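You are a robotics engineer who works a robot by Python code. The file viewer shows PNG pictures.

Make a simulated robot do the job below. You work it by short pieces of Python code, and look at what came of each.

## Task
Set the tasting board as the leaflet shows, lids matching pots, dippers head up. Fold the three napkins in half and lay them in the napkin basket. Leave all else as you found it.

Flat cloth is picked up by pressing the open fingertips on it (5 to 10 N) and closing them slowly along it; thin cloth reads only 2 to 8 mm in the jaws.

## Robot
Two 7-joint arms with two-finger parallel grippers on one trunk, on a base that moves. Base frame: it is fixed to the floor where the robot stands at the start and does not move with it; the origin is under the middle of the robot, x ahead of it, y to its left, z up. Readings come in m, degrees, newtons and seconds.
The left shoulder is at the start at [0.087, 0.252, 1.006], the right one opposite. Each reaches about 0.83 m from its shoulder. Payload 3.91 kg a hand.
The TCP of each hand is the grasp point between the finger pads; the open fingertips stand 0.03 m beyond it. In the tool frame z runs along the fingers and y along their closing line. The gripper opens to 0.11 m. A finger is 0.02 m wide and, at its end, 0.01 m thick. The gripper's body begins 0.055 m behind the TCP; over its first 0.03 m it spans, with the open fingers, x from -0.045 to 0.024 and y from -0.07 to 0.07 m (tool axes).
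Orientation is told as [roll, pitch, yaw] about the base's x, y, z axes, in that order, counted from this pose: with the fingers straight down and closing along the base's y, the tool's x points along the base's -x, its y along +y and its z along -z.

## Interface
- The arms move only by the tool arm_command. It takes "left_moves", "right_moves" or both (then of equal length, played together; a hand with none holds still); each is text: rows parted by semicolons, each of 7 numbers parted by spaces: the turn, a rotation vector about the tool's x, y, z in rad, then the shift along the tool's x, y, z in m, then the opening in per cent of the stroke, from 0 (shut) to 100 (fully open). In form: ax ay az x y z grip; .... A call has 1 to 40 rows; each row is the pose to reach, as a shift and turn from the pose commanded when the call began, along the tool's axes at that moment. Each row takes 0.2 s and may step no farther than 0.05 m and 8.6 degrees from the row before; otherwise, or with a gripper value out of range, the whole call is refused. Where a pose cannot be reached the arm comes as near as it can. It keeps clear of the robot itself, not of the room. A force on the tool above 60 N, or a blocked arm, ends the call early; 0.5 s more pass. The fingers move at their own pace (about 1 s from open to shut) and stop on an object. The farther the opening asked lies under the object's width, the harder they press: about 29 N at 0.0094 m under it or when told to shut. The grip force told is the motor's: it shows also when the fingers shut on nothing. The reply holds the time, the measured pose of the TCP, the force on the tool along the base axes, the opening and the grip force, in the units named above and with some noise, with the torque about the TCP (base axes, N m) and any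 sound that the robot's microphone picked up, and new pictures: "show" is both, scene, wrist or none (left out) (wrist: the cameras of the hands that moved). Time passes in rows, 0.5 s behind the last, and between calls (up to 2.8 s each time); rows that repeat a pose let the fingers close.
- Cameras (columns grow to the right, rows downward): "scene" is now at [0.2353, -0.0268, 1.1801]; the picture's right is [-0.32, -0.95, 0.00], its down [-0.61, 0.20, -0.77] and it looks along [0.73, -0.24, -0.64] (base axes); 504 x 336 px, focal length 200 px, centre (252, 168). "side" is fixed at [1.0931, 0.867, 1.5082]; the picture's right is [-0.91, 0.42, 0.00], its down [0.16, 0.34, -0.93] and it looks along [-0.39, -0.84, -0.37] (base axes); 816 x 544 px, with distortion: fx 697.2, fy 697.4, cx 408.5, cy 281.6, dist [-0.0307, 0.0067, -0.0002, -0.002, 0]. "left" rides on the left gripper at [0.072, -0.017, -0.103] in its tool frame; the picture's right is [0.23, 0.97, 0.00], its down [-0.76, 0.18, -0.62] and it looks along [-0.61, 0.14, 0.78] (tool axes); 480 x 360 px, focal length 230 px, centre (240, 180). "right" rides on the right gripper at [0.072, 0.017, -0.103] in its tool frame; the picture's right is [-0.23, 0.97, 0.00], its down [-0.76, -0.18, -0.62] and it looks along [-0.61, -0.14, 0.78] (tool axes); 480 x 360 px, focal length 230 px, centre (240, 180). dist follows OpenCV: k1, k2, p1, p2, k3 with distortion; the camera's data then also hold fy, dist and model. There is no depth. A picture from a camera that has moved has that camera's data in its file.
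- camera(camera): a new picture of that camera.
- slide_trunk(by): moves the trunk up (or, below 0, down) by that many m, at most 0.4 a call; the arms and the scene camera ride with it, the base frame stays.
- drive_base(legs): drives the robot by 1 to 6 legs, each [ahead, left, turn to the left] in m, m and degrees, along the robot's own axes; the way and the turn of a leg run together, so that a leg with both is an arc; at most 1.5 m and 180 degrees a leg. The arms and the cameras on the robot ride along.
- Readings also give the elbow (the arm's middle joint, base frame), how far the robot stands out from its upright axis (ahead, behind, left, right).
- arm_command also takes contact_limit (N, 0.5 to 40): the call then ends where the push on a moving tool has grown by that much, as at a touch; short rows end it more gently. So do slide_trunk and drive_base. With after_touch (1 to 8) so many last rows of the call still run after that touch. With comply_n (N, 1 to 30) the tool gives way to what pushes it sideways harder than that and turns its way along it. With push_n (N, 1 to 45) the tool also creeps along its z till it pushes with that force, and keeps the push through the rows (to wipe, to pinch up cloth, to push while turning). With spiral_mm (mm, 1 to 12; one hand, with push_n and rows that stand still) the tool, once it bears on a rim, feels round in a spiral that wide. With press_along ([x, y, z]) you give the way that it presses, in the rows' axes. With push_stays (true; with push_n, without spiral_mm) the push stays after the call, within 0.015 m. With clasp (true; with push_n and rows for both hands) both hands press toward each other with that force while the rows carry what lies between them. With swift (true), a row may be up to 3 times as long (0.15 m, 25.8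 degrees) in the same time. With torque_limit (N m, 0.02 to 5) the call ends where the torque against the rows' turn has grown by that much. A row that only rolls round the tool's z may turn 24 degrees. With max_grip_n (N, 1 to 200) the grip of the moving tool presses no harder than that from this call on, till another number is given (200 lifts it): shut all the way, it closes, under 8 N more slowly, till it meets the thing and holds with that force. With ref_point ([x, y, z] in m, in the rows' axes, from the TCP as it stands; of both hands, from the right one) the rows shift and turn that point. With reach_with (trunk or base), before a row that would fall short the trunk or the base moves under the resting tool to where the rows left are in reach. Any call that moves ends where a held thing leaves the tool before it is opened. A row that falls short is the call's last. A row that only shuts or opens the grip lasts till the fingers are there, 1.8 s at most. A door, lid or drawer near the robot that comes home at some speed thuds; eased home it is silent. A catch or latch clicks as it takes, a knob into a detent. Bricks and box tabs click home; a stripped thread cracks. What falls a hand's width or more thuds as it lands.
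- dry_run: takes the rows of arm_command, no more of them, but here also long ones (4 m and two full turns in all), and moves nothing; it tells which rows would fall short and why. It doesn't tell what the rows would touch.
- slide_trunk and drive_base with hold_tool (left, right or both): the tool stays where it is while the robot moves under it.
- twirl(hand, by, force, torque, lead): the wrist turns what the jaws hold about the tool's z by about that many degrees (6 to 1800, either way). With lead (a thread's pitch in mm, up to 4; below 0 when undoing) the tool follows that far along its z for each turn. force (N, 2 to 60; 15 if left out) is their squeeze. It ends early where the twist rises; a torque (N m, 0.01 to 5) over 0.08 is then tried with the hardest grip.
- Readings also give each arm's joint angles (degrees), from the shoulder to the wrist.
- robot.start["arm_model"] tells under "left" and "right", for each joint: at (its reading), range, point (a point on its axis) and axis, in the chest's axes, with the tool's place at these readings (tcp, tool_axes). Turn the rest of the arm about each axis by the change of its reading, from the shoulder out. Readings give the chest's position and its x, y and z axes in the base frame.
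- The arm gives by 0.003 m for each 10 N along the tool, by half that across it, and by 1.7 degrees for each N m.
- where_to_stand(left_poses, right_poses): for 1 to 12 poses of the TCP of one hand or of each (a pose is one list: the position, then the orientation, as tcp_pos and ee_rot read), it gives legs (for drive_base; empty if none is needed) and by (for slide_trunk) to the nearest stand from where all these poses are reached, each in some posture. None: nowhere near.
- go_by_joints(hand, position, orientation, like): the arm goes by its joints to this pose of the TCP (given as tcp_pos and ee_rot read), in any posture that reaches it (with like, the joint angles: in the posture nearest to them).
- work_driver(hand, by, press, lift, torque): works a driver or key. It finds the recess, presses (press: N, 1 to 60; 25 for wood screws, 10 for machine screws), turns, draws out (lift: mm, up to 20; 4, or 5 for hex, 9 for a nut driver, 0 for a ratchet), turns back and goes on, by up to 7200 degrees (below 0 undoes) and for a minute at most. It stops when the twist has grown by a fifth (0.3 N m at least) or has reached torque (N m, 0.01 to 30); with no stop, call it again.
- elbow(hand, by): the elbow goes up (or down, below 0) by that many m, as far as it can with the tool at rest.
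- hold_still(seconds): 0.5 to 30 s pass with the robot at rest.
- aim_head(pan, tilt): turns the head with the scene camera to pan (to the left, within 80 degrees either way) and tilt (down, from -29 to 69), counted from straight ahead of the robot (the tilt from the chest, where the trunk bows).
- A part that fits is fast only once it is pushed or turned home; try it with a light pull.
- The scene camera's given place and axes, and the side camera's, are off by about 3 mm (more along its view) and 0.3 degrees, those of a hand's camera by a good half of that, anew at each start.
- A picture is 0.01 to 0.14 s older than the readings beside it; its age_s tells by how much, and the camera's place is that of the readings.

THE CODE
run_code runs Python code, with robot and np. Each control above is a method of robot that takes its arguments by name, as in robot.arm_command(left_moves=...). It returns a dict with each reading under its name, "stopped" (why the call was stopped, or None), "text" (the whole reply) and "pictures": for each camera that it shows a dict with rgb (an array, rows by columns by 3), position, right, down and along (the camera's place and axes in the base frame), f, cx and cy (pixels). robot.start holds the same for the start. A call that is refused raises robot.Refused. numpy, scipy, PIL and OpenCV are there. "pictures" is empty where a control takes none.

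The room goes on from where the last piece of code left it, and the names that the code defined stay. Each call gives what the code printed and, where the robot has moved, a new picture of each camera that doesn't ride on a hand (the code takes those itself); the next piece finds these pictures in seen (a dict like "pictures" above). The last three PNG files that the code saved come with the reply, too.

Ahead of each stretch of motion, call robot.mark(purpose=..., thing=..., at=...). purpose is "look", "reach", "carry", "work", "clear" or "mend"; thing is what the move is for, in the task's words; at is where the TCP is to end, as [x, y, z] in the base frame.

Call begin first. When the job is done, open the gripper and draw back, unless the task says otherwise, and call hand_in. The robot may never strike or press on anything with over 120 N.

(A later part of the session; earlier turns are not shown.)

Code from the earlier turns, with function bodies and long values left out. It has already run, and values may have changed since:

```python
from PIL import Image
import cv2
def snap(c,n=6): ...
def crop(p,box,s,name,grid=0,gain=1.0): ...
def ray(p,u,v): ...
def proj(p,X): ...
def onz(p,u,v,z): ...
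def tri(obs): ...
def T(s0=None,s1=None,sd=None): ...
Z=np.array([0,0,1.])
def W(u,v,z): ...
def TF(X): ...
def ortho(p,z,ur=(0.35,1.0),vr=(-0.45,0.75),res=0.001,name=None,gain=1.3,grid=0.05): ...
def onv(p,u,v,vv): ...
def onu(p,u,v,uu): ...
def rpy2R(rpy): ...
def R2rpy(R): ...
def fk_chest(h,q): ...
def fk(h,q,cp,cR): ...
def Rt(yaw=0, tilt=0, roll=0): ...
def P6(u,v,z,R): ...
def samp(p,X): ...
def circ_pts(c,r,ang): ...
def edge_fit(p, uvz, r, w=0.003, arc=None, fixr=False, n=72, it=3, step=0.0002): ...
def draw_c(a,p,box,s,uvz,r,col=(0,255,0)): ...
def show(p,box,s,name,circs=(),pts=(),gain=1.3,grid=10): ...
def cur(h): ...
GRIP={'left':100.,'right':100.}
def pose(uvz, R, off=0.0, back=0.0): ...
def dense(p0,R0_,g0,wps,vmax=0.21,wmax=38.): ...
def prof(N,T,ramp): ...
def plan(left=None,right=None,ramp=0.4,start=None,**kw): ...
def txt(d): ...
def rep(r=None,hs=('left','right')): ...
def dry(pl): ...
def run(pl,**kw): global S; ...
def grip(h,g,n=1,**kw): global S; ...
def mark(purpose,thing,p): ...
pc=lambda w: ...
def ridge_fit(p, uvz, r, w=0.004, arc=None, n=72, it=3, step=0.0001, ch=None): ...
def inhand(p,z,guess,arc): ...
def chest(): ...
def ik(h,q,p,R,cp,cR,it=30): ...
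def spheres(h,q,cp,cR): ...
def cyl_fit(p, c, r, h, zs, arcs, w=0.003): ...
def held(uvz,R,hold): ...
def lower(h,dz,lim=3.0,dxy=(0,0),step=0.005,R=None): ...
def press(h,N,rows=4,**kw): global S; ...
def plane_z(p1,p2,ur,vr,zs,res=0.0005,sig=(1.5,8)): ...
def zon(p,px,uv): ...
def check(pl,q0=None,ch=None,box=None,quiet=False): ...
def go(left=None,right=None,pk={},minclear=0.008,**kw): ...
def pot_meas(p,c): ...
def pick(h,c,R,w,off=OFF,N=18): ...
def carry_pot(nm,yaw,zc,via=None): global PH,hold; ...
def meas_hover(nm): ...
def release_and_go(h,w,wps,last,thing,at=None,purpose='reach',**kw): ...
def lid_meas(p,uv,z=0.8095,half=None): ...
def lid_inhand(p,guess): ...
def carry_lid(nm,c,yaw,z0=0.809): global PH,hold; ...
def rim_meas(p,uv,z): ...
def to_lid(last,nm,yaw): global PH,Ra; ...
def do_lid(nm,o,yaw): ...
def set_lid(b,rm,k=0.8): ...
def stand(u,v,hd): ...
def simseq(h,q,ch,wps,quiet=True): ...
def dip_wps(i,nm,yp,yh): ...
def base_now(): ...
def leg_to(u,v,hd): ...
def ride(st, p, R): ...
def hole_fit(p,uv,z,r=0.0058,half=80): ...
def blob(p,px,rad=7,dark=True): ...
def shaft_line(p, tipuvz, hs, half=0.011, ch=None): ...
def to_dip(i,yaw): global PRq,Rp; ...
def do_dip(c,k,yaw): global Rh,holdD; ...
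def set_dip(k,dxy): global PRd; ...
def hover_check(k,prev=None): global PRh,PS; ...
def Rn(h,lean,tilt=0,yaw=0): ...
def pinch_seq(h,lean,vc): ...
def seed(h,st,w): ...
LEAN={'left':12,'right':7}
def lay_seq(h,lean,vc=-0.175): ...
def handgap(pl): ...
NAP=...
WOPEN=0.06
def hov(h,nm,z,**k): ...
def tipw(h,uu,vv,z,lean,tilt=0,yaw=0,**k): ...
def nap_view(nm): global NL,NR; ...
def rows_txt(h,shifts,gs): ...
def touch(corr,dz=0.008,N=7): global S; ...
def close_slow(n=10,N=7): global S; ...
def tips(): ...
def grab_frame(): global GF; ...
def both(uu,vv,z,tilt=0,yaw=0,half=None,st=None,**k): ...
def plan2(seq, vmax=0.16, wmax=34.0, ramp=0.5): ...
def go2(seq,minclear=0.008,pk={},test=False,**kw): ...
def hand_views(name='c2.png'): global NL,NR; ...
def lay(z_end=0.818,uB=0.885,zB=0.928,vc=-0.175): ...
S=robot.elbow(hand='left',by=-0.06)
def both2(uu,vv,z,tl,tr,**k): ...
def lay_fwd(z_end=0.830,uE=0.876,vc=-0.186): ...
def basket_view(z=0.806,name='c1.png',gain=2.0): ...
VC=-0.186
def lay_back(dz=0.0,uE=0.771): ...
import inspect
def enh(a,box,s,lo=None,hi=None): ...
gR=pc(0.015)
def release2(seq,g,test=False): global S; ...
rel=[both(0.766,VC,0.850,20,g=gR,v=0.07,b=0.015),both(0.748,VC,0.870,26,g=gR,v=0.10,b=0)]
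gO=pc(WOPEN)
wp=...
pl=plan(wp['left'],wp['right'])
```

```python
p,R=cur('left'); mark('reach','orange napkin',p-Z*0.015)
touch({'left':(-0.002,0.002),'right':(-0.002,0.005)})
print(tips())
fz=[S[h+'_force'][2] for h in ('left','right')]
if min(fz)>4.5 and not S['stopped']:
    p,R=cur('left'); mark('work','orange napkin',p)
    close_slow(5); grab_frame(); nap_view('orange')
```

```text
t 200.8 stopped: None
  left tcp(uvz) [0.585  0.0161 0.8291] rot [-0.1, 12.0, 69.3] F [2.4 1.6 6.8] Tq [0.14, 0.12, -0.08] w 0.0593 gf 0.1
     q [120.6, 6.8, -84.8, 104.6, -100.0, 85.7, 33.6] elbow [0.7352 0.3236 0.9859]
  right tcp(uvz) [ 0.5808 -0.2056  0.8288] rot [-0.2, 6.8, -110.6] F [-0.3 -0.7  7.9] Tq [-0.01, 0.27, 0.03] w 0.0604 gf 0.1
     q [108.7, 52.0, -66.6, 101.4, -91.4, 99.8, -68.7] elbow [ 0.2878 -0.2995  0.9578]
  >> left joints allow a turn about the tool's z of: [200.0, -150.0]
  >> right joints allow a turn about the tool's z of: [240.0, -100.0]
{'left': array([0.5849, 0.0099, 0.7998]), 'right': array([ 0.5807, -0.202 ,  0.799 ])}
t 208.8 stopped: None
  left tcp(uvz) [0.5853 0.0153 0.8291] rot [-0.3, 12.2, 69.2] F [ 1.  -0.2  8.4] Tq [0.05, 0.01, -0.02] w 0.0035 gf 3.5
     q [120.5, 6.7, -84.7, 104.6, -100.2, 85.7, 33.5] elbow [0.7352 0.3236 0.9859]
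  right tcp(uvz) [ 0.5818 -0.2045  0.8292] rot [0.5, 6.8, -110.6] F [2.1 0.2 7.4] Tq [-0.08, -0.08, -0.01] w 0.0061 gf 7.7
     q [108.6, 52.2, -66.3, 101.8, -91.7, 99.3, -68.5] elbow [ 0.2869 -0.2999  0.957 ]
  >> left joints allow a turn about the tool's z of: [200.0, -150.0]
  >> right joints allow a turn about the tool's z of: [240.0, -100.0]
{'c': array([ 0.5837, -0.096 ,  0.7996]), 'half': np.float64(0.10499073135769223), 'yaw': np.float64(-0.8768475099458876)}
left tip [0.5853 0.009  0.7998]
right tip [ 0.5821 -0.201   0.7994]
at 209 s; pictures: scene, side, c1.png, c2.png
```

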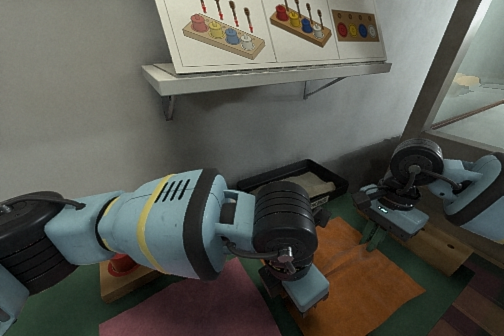

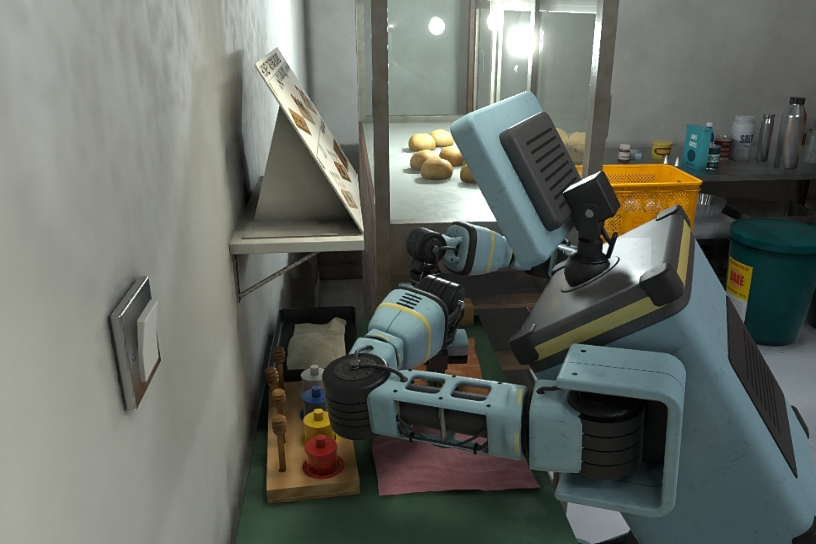

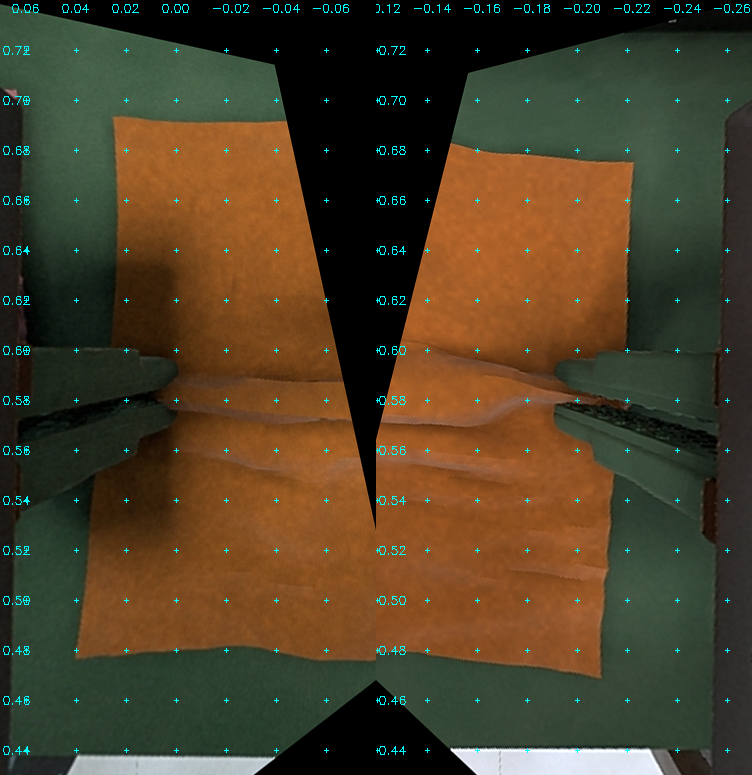

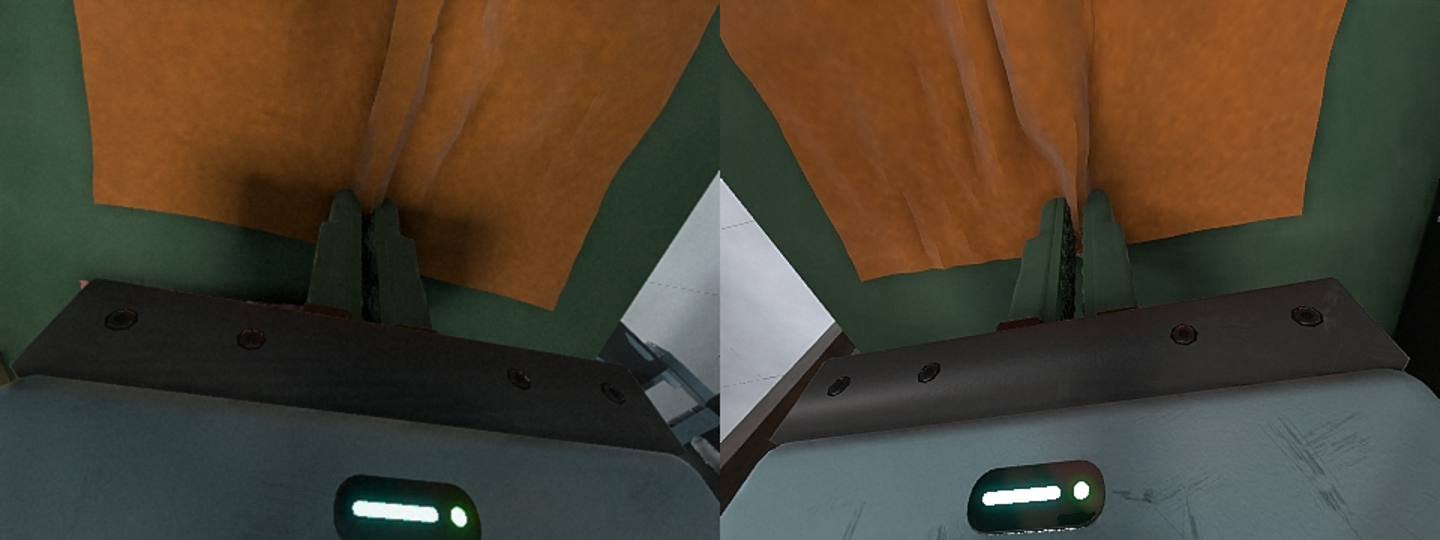

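```python
c0,c1=GF['c'][:2]; y=GF['yaw']
lift=[both(c0,c1,0.875,0,y,v=0.09,b=0.02),both(c0+0.004,c1-0.004,0.93,10,y,v=0.09,b=0.03),both(0.62,-0.135,0.958,28,0,v=0.10,b=0)]
carry=[both(0.745,VC+0.008,0.968,49,b=0.05,v=0.10),both(0.83,VC,0.950,56,b=0.04,v=0.08),both(0.886,VC,0.936,59,v=0.06,b=0)]
pl=go2(lift,test=True)
lift2=lift[:-1]+[both(0.62,-0.135,0.958,28,0,v=0.10,b=0.03)]
pl=go2(lift2+carry,test=True); print(handgap(pl))
```

```text
spacing 0.21 0.21 rows 13
  chk left rows 13 ikerr 0.0000 q [ 143.   -5.  -83.   94. -101.  100.   31.] elbow [0.685 0.274 1.116] {'shelf': (0.026, 'fore', 7)}
  chk right rows 13 ikerr 0.0001 q [116.  58. -53. 102. -89.  91. -76.] elbow [ 0.253 -0.31   0.999] {'cab': (0.022, 'elbow', 12), 'rack': (0.046, 'body', 0)}
every row is in reach
  spacing 0.21 0.21 rows 30
  chk left rows 30 ikerr 0.0001 q [ 139.   -5. -105.   65. -131.   77.   10.] elbow [0.694 0.271 1.083] {'shelf': (0.004, 'fore', 21), 'brk': (0.021, 'fore', 29)}
  chk right rows 30 ikerr 0.0000 q [ 113.   27.  -51.   52.  -99.   52. -109.] elbow [ 0.413 -0.236  0.966] {'cab': (0.02, 'wrist', 27), 'rack': (0.046, 'body', 0), 'shelf': (0.033, 'body', 18), 'brk': (0.022, 'body', 28)}
every row is in reach
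(np.float64(0.037), 'cam', 'cam', 0)
at 209 s; pictures: scene, side
```

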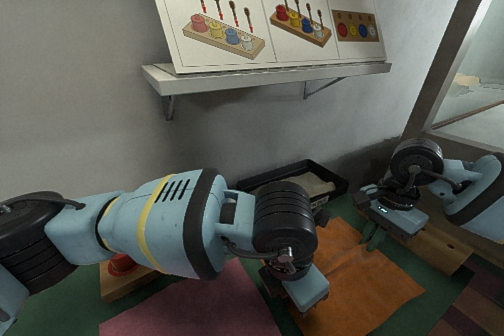

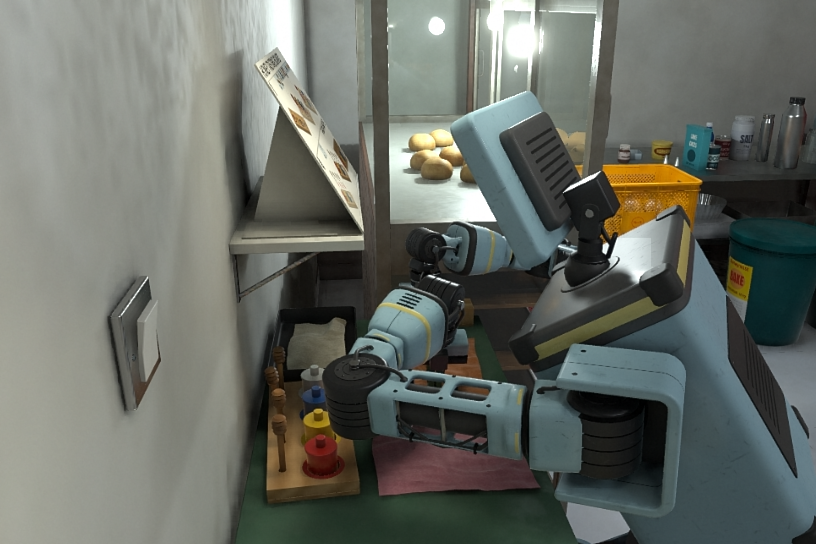

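```python
import io,contextlib
def quiet_plan2(seq,**k):
    with contextlib.redirect_stdout(io.StringIO()): return plan2(seq,**k)
for (t1,t2,t3,t4,z2,z3) in [(28,55,60,60,0.966,0.946),(32,58,63,62,0.966,0.946),(35,62,66,63,0.966,0.946),(35,62,66,63,0.964,0.942),(38,66,68,65,0.966,0.946)]:
    seq=lift[:2]+[both2(0.62,-0.135,0.955,t1,28,v=0.10,b=0.03),both2(0.745,VC+0.008,z2,t2,49,b=0.05,v=0.10),both2(0.83,VC,z3,t3,56,b=0.04,v=0.08),both2(0.886,VC,0.936,t4,59,v=0.06,b=0)]
    pl=quiet_plan2(seq); print((t1,t2,t3,t4,z2,z3),handgap(pl)); check({'left':pl['left']})
```

```text
(28, 55, 60, 60, 0.966, 0.946) (np.float64(0.037), 'cam', 'cam', 0)
  chk left rows 30 ikerr 0.0001 q [ 140.   -5. -107.   66. -131.   77.   11.] elbow [0.693 0.27  1.085] {'shelf': (0.01, 'fore', 21), 'brk': (0.022, 'fore', 29), 'pots': (0.05, 'body', 29)}
(32, 58, 63, 62, 0.966, 0.946) (np.float64(0.037), 'cam', 'cam', 0)
  chk left rows 30 ikerr 0.0000 q [ 140.   -5. -109.   67. -132.   77.   12.] elbow [0.691 0.269 1.087] {'shelf': (0.014, 'fore', 22), 'brk': (0.026, 'fore', 29), 'pots': (0.047, 'body', 29)}
(35, 62, 66, 63, 0.966, 0.946) (np.float64(0.037), 'cam', 'cam', 0)
  chk left rows 30 ikerr 0.0000 q [ 141.   -6. -110.   67. -132.   77.   14.] elbow [0.69  0.268 1.089] {'shelf': (0.017, 'fore', 23), 'brk': (0.028, 'fore', 29), 'pots': (0.045, 'body', 28)}
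(35, 62, 66, 63, 0.964, 0.942) (np.float64(0.037), 'cam', 'cam', 0)
  chk left rows 30 ikerr 0.0000 q [ 141.   -6. -110.   67. -132.   76.   14.] elbow [0.69  0.268 1.089] {'shelf': (0.019, 'fore', 24), 'brk': (0.028, 'fore', 29), 'pots': (0.045, 'body', 27)}
(38, 66, 68, 65, 0.966, 0.946) (np.float64(0.037), 'cam', 'cam', 0)
  chk left rows 30 ikerr 0.0000 q [ 141.   -6. -112.   68. -133.   77.   15.] elbow [0.688 0.267 1.09 ] {'shelf': (0.019, 'fore', 24), 'brk': (0.032, 'fore', 29), 'pots': (0.042, 'body', 29)}
at 209 s; pictures: none, as the robot has not moved
```

```python
lift=[both(c0,c1,0.875,0,y,v=0.09,b=0.02),both(c0+0.004,c1-0.004,0.93,10,y,v=0.09,b=0.03),both(0.62,-0.135,0.956,30,0,v=0.10,b=0)]
mark('work','orange napkin',lift[-1][0]['p'])
go2(lift); hand_views('c2.png')
SD=snap('side',3); SC=snap('scene',3)
Image.fromarray(np.hstack([cv2.resize(SD['rgb'][200:480,260:580],(800,700),interpolation=cv2.INTER_CUBIC),cv2.resize(SC['rgb'][96:336,190:464],(800,700),interpolation=cv2.INTER_CUBIC)])).save('c1.png')
```

```text
spacing 0.21 0.21 rows 13
  chk left rows 13 ikerr 0.0000 q [ 144.   -5.  -84.   95. -103.  101.   32.] elbow [0.682 0.272 1.118] {'shelf': (0.026, 'fore', 7)}
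  chk right rows 13 ikerr 0.0001 q [115.  60. -53. 104. -89.  88. -76.] elbow [ 0.245 -0.311  0.996] {'cab': (0.021, 'elbow', 12), 'rack': (0.046, 'body', 0)}
t 211.8 stopped: None
  left tcp(uvz) [ 0.6051 -0.0251  0.9779] rot [-30.8, 10.0, 64.2] F [ 0.2 -1.1  0.3] Tq [0.0, 0.1, -0.06] w 0.002 gf 29.1
     q [143.5, -5.7, -83.7, 94.6, -102.9, 101.1, 31.8] elbow [0.6819 0.2695 1.114 ]
  right tcp(uvz) [ 0.6069 -0.2449  0.9779] rot [29.4, 6.1, -106.3] F [-0.1  1.5 -0.6] Tq [0.0, -0.04, -0.01] w 0.002 gf 29.0
     q [118.4, 60.3, -57.1, 103.4, -87.7, 87.0, -76.4] elbow [ 0.2435 -0.3121  1.002 ]
  >> left joints allow a turn about the tool's z of: [200.0, -140.0]
  >> right joints allow a turn about the tool's z of: [250.0, -90.0]
at 213 s; pictures: scene, side, c2.png, c1.png
```

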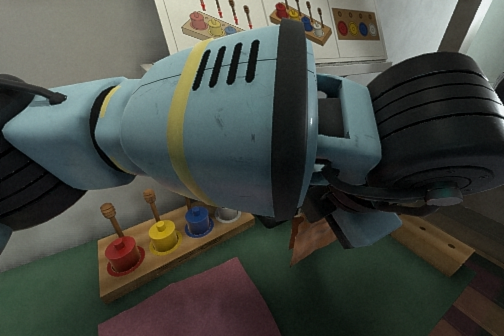

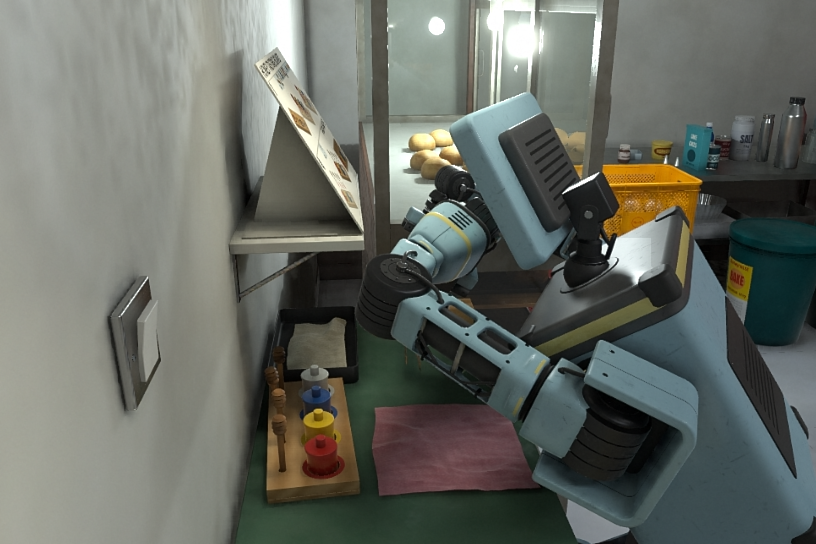

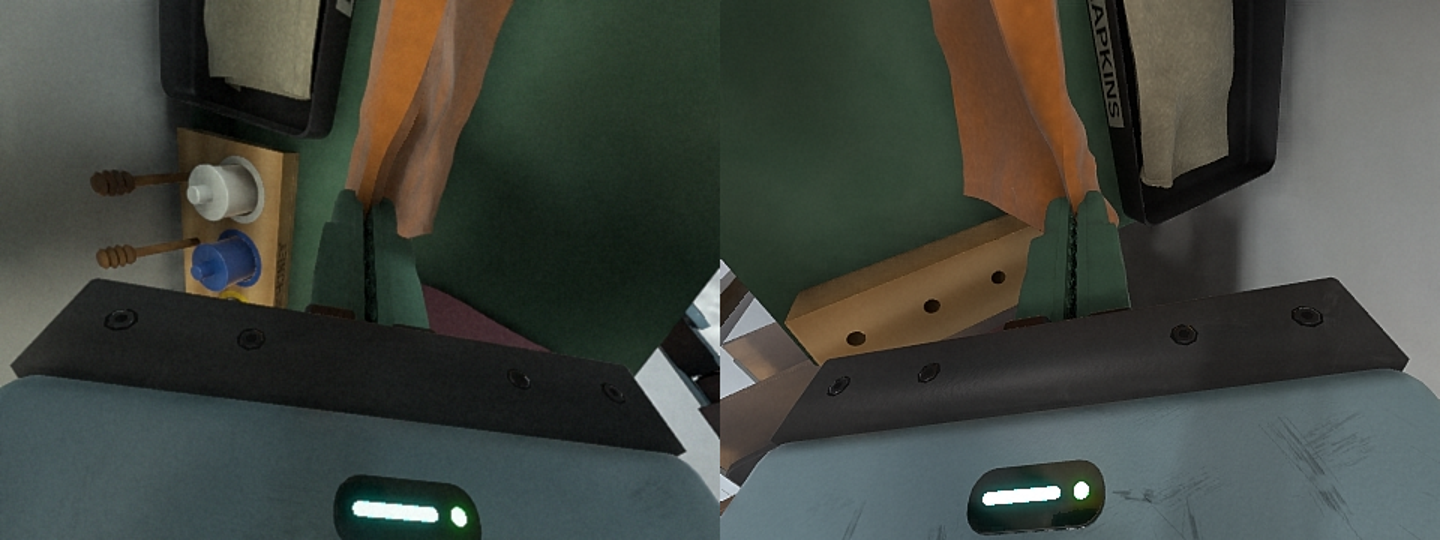

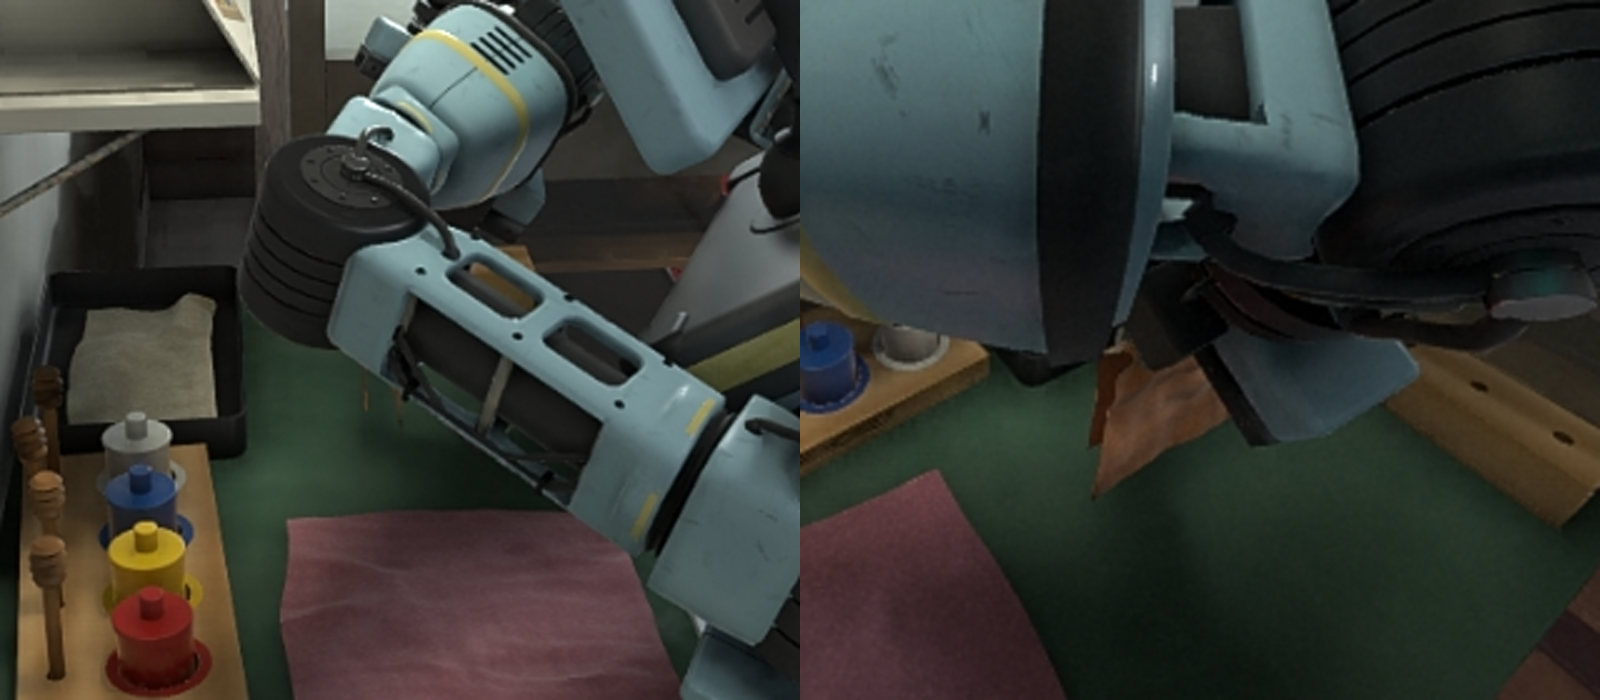

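```python
NL=snap('left',8);NR=snap('right',8)
a=ortho(NL,0.806,(0.72,0.92),(-0.17,-0.01),0.00025,gain=1.8,grid=0.02); b=ortho(NR,0.806,(0.72,0.92),(-0.35,-0.19),0.00025,gain=1.8,grid=0.02)
Image.fromarray(np.hstack([a,b[:a.shape[0]]])).save('c1.png')
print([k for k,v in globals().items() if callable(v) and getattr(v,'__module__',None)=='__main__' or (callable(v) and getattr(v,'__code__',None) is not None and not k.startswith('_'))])
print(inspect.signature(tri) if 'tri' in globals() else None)
Image.fromarray(np.hstack([enh(SD['rgb'],(390,330,440,385),14),enh(SC['rgb'],(275,215,325,270),14)])).save('c2.png')
```

```text
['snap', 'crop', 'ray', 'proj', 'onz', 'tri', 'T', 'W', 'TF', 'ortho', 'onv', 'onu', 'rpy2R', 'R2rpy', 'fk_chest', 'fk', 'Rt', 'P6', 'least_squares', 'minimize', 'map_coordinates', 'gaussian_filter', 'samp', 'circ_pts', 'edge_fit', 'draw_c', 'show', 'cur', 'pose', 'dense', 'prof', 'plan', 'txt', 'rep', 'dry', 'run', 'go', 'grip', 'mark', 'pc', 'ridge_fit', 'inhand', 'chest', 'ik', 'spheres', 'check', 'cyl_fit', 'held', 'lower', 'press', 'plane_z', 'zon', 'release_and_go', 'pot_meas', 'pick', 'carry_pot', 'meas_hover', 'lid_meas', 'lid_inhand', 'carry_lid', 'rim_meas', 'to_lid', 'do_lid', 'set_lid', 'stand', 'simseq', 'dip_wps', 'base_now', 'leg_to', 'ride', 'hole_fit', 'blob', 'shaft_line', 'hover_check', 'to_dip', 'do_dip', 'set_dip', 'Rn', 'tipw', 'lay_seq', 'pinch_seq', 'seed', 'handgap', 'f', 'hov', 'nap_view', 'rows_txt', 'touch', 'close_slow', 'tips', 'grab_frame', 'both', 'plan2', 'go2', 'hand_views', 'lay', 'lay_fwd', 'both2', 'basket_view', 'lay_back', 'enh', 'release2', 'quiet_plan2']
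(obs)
at 213 s; pictures: c1.png, c2.png
```

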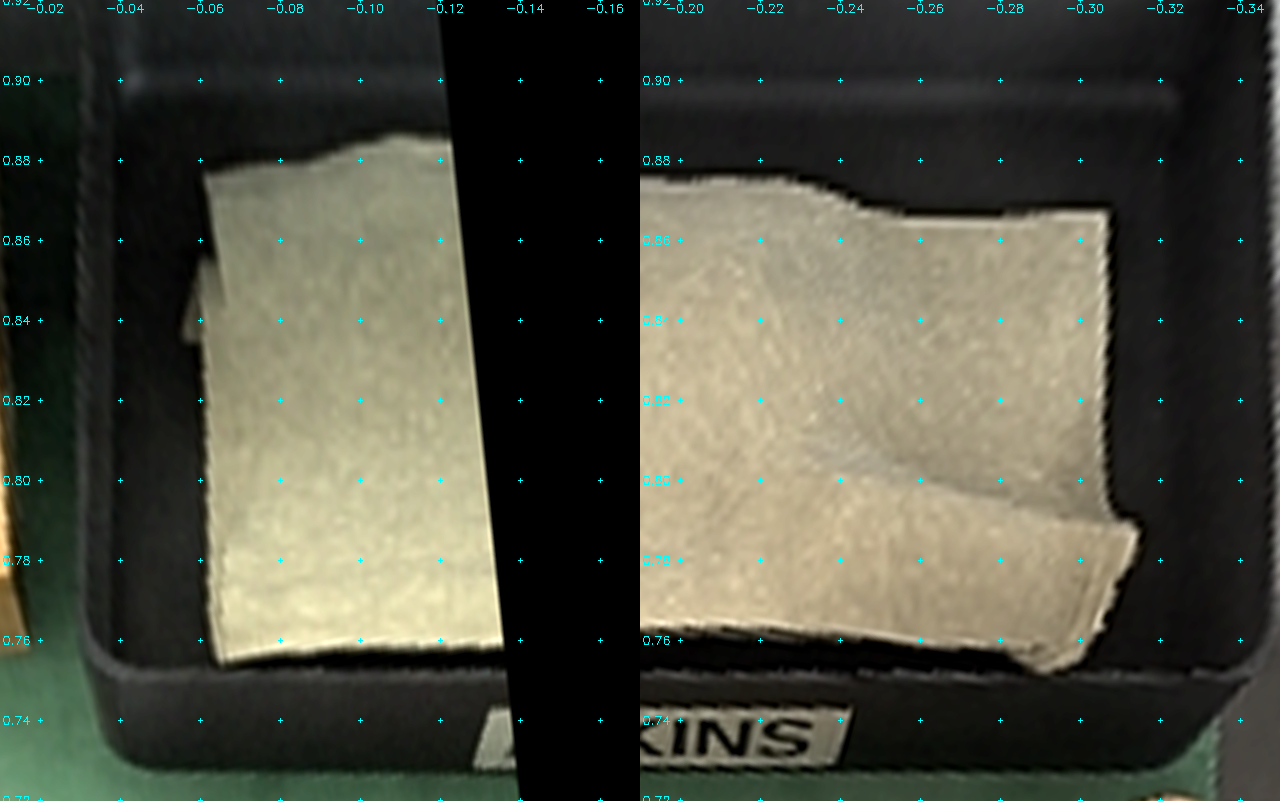

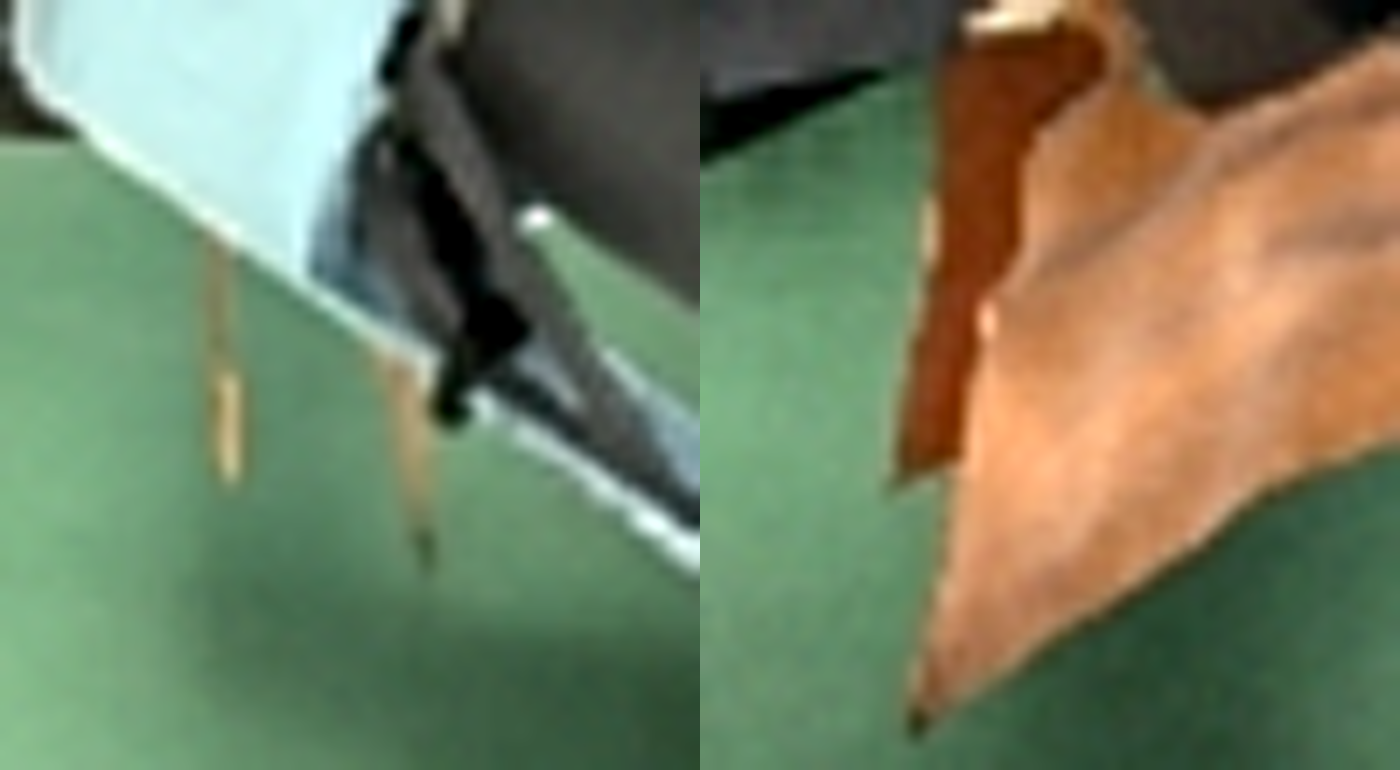

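```python
import time
print(tips())
SD=snap('side',6); SC=snap('scene',6)
for nm,a,b in [('farL',(406.4,364.8),(288.9,249.8)),('nearL',(420.6,371.1),(290.4,267.9))]:
    r=tri([(SD,*a),(SC,*b)]); print(nm,r, TF(r[0]) if isinstance(r,tuple) else TF(r))
```

```text
{'left': array([ 0.6199, -0.0312,  0.9525]), 'right': array([ 0.6214, -0.2412,  0.9519])}
farL (array([ 0.5932, -0.2329,  0.8493]), [0.0024, 0.0024]) [ 0.637  -0.0193  0.8493]
nearL (array([ 0.5737, -0.2074,  0.8426]), [0.0013, 0.0013]) [ 0.61   -0.0019  0.8426]
at 213 s; pictures: none, as the robot has not moved
```

```python
def chain(rows,n=6,L=0.111,c=0.014,mu=0.7,damp=1.5,M=48,seed_=0,T=None,off=-0.010,tiltw=(-14,4),zf=0.807,ret=False):
    # rows: tip (u,z) every 0.2 s ; returns final edge u and whether the hem is tucked
    rg=np.random.default_rng(seed_); l=L/n; dt=0.0005; rows=np.array(rows,float); T=T or 0.2*(len(rows)-1)+0.7
    zf=zf+np.linspace(-0.007,0.007,M); rg.shuffle(zf); a0=np.radians(rg.uniform(*tiltw,M))
    X=np.zeros((M,n+1,2)); X[:,:,0]=rows[0,0]+off; X[:,:,1]=rows[0,1]-l*np.arange(n+1); Vv=np.zeros_like(X)
    B=9.81*c**3; kb=B/l; m=l*np.ones(n+1); m[-1]=l/2
    rest=np.zeros((M,n-1)); rest[:,-1]=a0*(1+9.81*l*l/2/kb)
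    f1=rows[0].copy(); f2=f1.copy(); w=1/m; w[0]=0; pre=1.0; tr=[]
    for k in range(int((T+pre)/dt)):
        t=k*dt-pre; tq=max(0,t-0.07)
        aim=np.array([np.interp(tq,np.arange(len(rows))*0.2,rows[:,j]) for j in range(2)])
        f1+=(aim-f1)*dt/0.09; f2+=(f1-f2)*dt/0.09
        d=np.diff(X,axis=1); th=np.arctan2(d[...,0],-d[...,1]); ka=(np.diff(th,axis=1)+np.pi)%(2*np.pi)-np.pi; Mo=kb*(ka-rest)
        nrm=np.stack([np.cos(th),np.sin(th)],-1)/l; tq_=np.zeros((M,n)); tq_[:,1:]-=Mo; tq_[:,:-1]+=Mo
        F=np.zeros_like(X); F[:,1:]+=tq_[...,None]*nrm; F[:,:-1]-=tq_[...,None]*nrm
        Vv+=dt*(F*w[None,:,None]); Vv[...,1]-=9.81*dt; Vv*=1-dt*(damp if t>0 else 14)
        lap=np.zeros_like(Vv); lap[:,1:-1]=Vv[:,2:]+Vv[:,:-2]-2*Vv[:,1:-1]; lap[:,-1]=Vv[:,-2]-Vv[:,-1]; Vv+=lap*dt*6
        P=X+dt*Vv; P[:,0]=f2+[off*np.clip((f2[1]-0.81)/0.1,0,1),0]; lam=np.zeros((M,n+1))
        for it in range(2):
            for s in (0,1):
                i=np.arange(s,n,2); d=P[:,i+1]-P[:,i]; r=np.linalg.norm(d,axis=2,keepdims=True); cr=d*(1-l/r)/(w[i]+w[i+1])[None,:,None]
                P[:,i]+=cr*w[i][None,:,None]; P[:,i+1]-=cr*w[i+1][None,:,None]
            pen=np.maximum(0,zf[:,None]-P[...,1]); pen[:,0]=0; P[...,1]+=pen
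            dx=P[...,0]-X[...,0]; P[...,0]-=np.sign(dx)*np.minimum(abs(dx),mu*pen)
        Vv=(P-X)/dt; X=P
        if ret and k%200==0 and t>=0: tr.append(X.copy())
    tuck=X[:,-1,0]<X[:,-2,0]
    return (tuck.mean(),np.percentile(X[:,-1,0],[10,50,90]).round(3),tr) if ret else (round(tuck.mean(),2),np.percentile(X[:,-1,0],[10,50,90]).round(3))
def path(pts,v):
    pts=np.array(pts); s=np.r_[0,np.cumsum(np.linalg.norm(np.diff(pts,axis=0),axis=1))]; N=int(np.ceil(s[-1]/v/0.2)); q=np.linspace(0,s[-1],N+1)
    return np.stack([np.interp(q,s,pts[:,j]) for j in range(2)],1)
t0=time.time()
old=path([(0.886,0.932),(0.873,0.903),(0.80,0.838),(0.771,0.816)],0.07)
print('old',chain(old),time.time()-t0)
for nm,p in dict(fast45=[(0.89,0.93),(0.855,0.905),(0.822,0.872),(0.79,0.838),(0.768,0.818)],
                 fastshal=[(0.89,0.927),(0.848,0.909),(0.815,0.877),(0.787,0.842),(0.768,0.818)],
                 slowshal=path([(0.89,0.927),(0.848,0.909),(0.815,0.877),(0.787,0.842),(0.768,0.818)],0.07)).items(): print(nm,chain(p))
```

```text
old (np.float64(0.77), array([0.84 , 0.843, 0.861])) 2.2279083728790283
fast45 (np.float64(0.0), array([0.835, 0.872, 0.877]))
fastshal (np.float64(0.02), array([0.802, 0.847, 0.86 ]))
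slowshal (np.float64(0.31), array([0.81 , 0.845, 0.861]))
at 213 s; pictures: none, as the robot has not moved
```

```python
cands=dict(
 A=[(0.89,0.93),(0.855,0.905),(0.822,0.872),(0.79,0.838),(0.768,0.818)],
 B=[(0.89,0.93),(0.853,0.899),(0.82,0.864),(0.79,0.835),(0.768,0.818)],
 C=[(0.89,0.934),(0.855,0.901),(0.82,0.866),(0.79,0.836),(0.768,0.818)],
 D=[(0.89,0.932),(0.865,0.912),(0.838,0.884),(0.811,0.857),(0.786,0.834),(0.768,0.818)],
 E=[(0.89,0.932),(0.845,0.895),(0.80,0.848),(0.768,0.818)],
 F=[(0.89,0.932),(0.83,0.880),(0.785,0.833),(0.768,0.818)])
for nm,p in cands.items():
    print(nm)
    for kw in (dict(),dict(n=5,c=0.012,mu=1.0,damp=0.5),dict(n=5,c=0.018,mu=0.4,damp=4),dict(n=9,c=0.014,mu=0.7,damp=1.5)):
        print('   ',kw,chain(p,**kw),'far',chain(p,L=0.103,off=0.015,tiltw=(-8,8),**kw))
```

```text
A
    {} (np.float64(0.0), array([0.835, 0.872, 0.877])) far (np.float64(0.0), array([0.864, 0.87 , 0.872]))
    {'n': 5, 'c': 0.012, 'mu': 1.0, 'damp': 0.5} (np.float64(0.02), array([0.835, 0.864, 0.877])) far (np.float64(0.04), array([0.824, 0.861, 0.871]))
    {'n': 5, 'c': 0.018, 'mu': 0.4, 'damp': 4} (np.float64(0.06), array([0.752, 0.875, 0.878])) far (np.float64(0.02), array([0.867, 0.87 , 0.872]))
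    {'n': 9, 'c': 0.014, 'mu': 0.7, 'damp': 1.5} (np.float64(0.0), array([0.865, 0.872, 0.878])) far (np.float64(0.0), array([0.868, 0.87 , 0.872]))
B
    {} (np.float64(0.06), array([0.849, 0.875, 0.877])) far (np.float64(0.0), array([0.865, 0.87 , 0.872]))
    {'n': 5, 'c': 0.012, 'mu': 1.0, 'damp': 0.5} (np.float64(0.0), array([0.846, 0.875, 0.877])) far (np.float64(0.0), array([0.845, 0.866, 0.871]))
    {'n': 5, 'c': 0.018, 'mu': 0.4, 'damp': 4} (np.float64(0.1), array([0.785, 0.875, 0.878])) far (np.float64(0.06), array([0.867, 0.87 , 0.871]))
    {'n': 9, 'c': 0.014, 'mu': 0.7, 'damp': 1.5} (np.float64(0.0), array([0.869, 0.875, 0.878])) far (np.float64(0.0), array([0.868, 0.87 , 0.872]))
C
    {} (np.float64(0.06), array([0.846, 0.874, 0.877])) far (np.float64(0.0), array([0.863, 0.87 , 0.872]))
    {'n': 5, 'c': 0.012, 'mu': 1.0, 'damp': 0.5} (np.float64(0.0), array([0.834, 0.871, 0.878])) far (np.float64(0.0), array([0.84 , 0.865, 0.871]))
    {'n': 5, 'c': 0.018, 'mu': 0.4, 'damp': 4} (np.float64(0.15), array([0.691, 0.875, 0.877])) far (np.float64(0.04), array([0.867, 0.87 , 0.871]))
    {'n': 9, 'c': 0.014, 'mu': 0.7, 'damp': 1.5} (np.float64(0.0), array([0.866, 0.874, 0.878])) far (np.float64(0.0), array([0.868, 0.87 , 0.872]))
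D
    {} (np.float64(0.02), array([0.844, 0.869, 0.877])) far (np.float64(0.0), array([0.863, 0.87 , 0.872]))
    {'n': 5, 'c': 0.012, 'mu': 1.0, 'damp': 0.5} (np.float64(0.04), array([0.763, 0.859, 0.877])) far (np.float64(0.0), array([0.837, 0.868, 0.871]))
    {'n': 5, 'c': 0.018, 'mu': 0.4, 'damp': 4} (np.float64(0.15), array([0.659, 0.875, 0.877])) far (np.float64(0.02), array([0.867, 0.87 , 0.872]))
    {'n': 9, 'c': 0.014, 'mu': 0.7, 'damp': 1.5} (np.float64(0.0), array([0.862, 0.871, 0.878])) far (np.float64(0.0), array([0.868, 0.87 , 0.872]))
E
    {} (np.float64(0.04), array([0.846, 0.874, 0.878])) far (np.float64(0.02), array([0.862, 0.87 , 0.872]))
    {'n': 5, 'c': 0.012, 'mu': 1.0, 'damp': 0.5} (np.float64(0.02), array([0.835, 0.872, 0.878])) far (np.float64(0.02), array([0.839, 0.867, 0.871]))
    {'n': 5, 'c': 0.018, 'mu': 0.4, 'damp': 4} (np.float64(0.06), array([0.824, 0.876, 0.878])) far (np.float64(0.02), array([0.865, 0.87 , 0.871]))
    {'n': 9, 'c': 0.014, 'mu': 0.7, 'damp': 1.5} (np.float64(0.0), array([0.867, 0.875, 0.878])) far (np.float64(0.0), array([0.868, 0.87 , 0.872]))
F
    {} (np.float64(0.06), array([0.855, 0.876, 0.877])) far (np.float64(0.0), array([0.861, 0.87 , 0.872]))
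    {'n': 5, 'c': 0.012, 'mu': 1.0, 'damp': 0.5} (np.float64(0.0), array([0.844, 0.876, 0.877])) far (np.float64(0.02), array([0.843, 0.869, 0.871]))
    {'n': 5, 'c': 0.018, 'mu': 0.4, 'damp': 4} (np.float64(0.08), array([0.83 , 0.876, 0.878])) far (np.float64(0.0), array([0.868, 0.87 , 0.872]))
    {'n': 9, 'c': 0.014, 'mu': 0.7, 'damp': 1.5} (np.float64(0.0), array([0.87 , 0.876, 0.878])) far (np.float64(0.0), array([0.868, 0.87 , 0.872]))
at 213 s; pictures: none, as the robot has not moved
```

```python
for vv in (-0.245,-0.255,-0.265): print('nearR',TF(onv(NR,163.3,130,vv)))
mark('carry','orange napkin',both(0.769,VC,0.818,16)[0]['p'])
S=robot.elbow(hand='left',by=-0.055); rep(S,('left',)); print(tips())
carry=[both(0.745,VC+0.008,0.967,48,b=0.05,v=0.11),both(0.83,VC,0.950,55,b=0.04,v=0.09),both(0.888,VC,0.935,57,v=0.06,b=0)]
pl=go2(carry,test=True); print(handgap(pl))
```

```text
nearR [ 0.59   -0.245   0.8314]
nearR [ 0.5936 -0.255   0.7899]
nearR [ 0.5972 -0.265   0.7483]
t 213.6 stopped: None
  left tcp(uvz) [ 0.605  -0.0247  0.9776] rot [-30.6, 10.1, 64.2] F [-0.2 -1.6  0.4] Tq [0.01, 0.05, -0.04] w 0.002 gf 29.0
     q [134.2, -7.3, -75.2, 94.8, -112.4, 110.7, 28.7] elbow [0.6876 0.2569 1.066 ]
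{'left': array([ 0.6197, -0.0308,  0.9522]), 'right': array([ 0.6213, -0.2411,  0.9518])}
  spacing 0.21 0.2103 rows 19
  chk left rows 19 ikerr 0.0001 q [ 134.   -3.  -95.   64. -138.   81.    4.] elbow [0.703 0.273 1.054] {'shelf': (0.015, 'fore', 10), 'brk': (0.025, 'fore', 16)}
  chk right rows 19 ikerr 0.0000 q [ 116.   27.  -54.   50.  -97.   54. -109.] elbow [ 0.418 -0.235  0.975] {'cab': (0.019, 'fore', 7), 'shelf': (0.033, 'body', 7), 'brk': (0.018, 'body', 17)}
every row is in reach
(np.float64(0.037), 'cam', 'cam', 0)
at 214 s; pictures: scene, side
```

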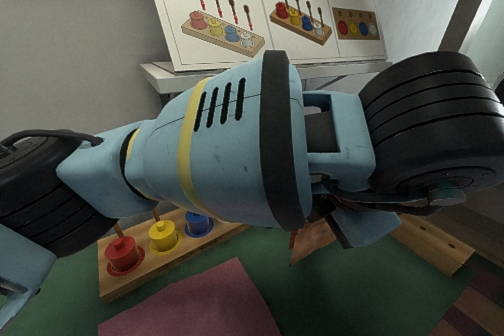

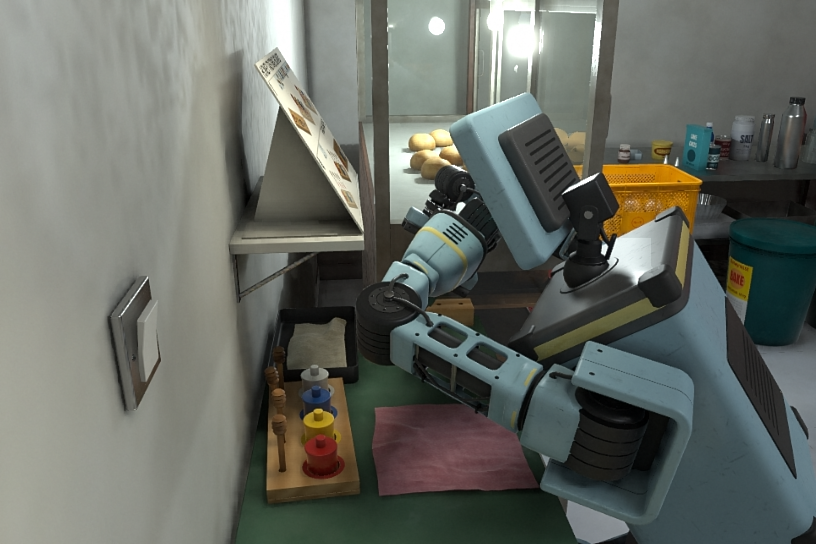

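```python
carry=[both2(0.745,VC+0.008,0.965,55,48,b=0.05,v=0.11),both2(0.83,VC,0.947,60,55,b=0.04,v=0.09),both2(0.888,VC,0.934,57,57,v=0.06,b=0)]
pl=plan2(carry); t=dry(pl); c=check(pl); print(t,handgap(pl))
if 'every row is in reach' in t and c['worst']>=0.017:
    run(pl); print(tips()); hand_views('c2.png')
    SD=snap('side',4); Image.fromarray(enh(SD['rgb'],(250,230,410,400),6)).save('c1.png')
```

```text
spacing 0.21 0.2103 rows 19
  chk left rows 19 ikerr 0.0000 q [ 134.   -3.  -96.   64. -137.   81.    4.] elbow [0.702 0.273 1.056] {'shelf': (0.026, 'fore', 8), 'brk': (0.025, 'fore', 18)}
  chk right rows 19 ikerr 0.0000 q [ 116.   27.  -54.   50.  -97.   53. -109.] elbow [ 0.418 -0.235  0.974] {'cab': (0.019, 'fore', 7), 'shelf': (0.035, 'body', 7), 'brk': (0.019, 'body', 17)}
every row is in reach (np.float64(0.037), 'cam', 'cam', 0)
t 217.9 stopped: None
  left tcp(uvz) [ 0.8633 -0.0746  0.9494] rot [-57.7, 6.7, 60.3] F [-0.1 -0.9  0.2] Tq [0.05, 0.07, -0.03] w 0.002 gf 28.7
     q [138.6, -4.2, -103.5, 64.6, -130.3, 77.1, 8.1] elbow [0.697  0.272  1.0781]
  right tcp(uvz) [ 0.8624 -0.2942  0.9516] rot [57.4, 3.7, -103.8] F [ 0.1  0.8 -0.3] Tq [0.03, -0.02, 0.02] w 0.002 gf 28.6
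     q [115.4, 26.9, -53.9, 50.6, -97.9, 53.4, -108.3] elbow [ 0.4168 -0.2355  0.9742]
  >> left joints allow a turn about the tool's z of: [180.0, -180.0]
  >> right joints allow a turn about the tool's z of: [280.0, -60.0]
{'left': array([ 0.8879, -0.0808,  0.9335]), 'right': array([ 0.8875, -0.2906,  0.9355])}
at 219 s; pictures: scene, side, c2.png, c1.png
```

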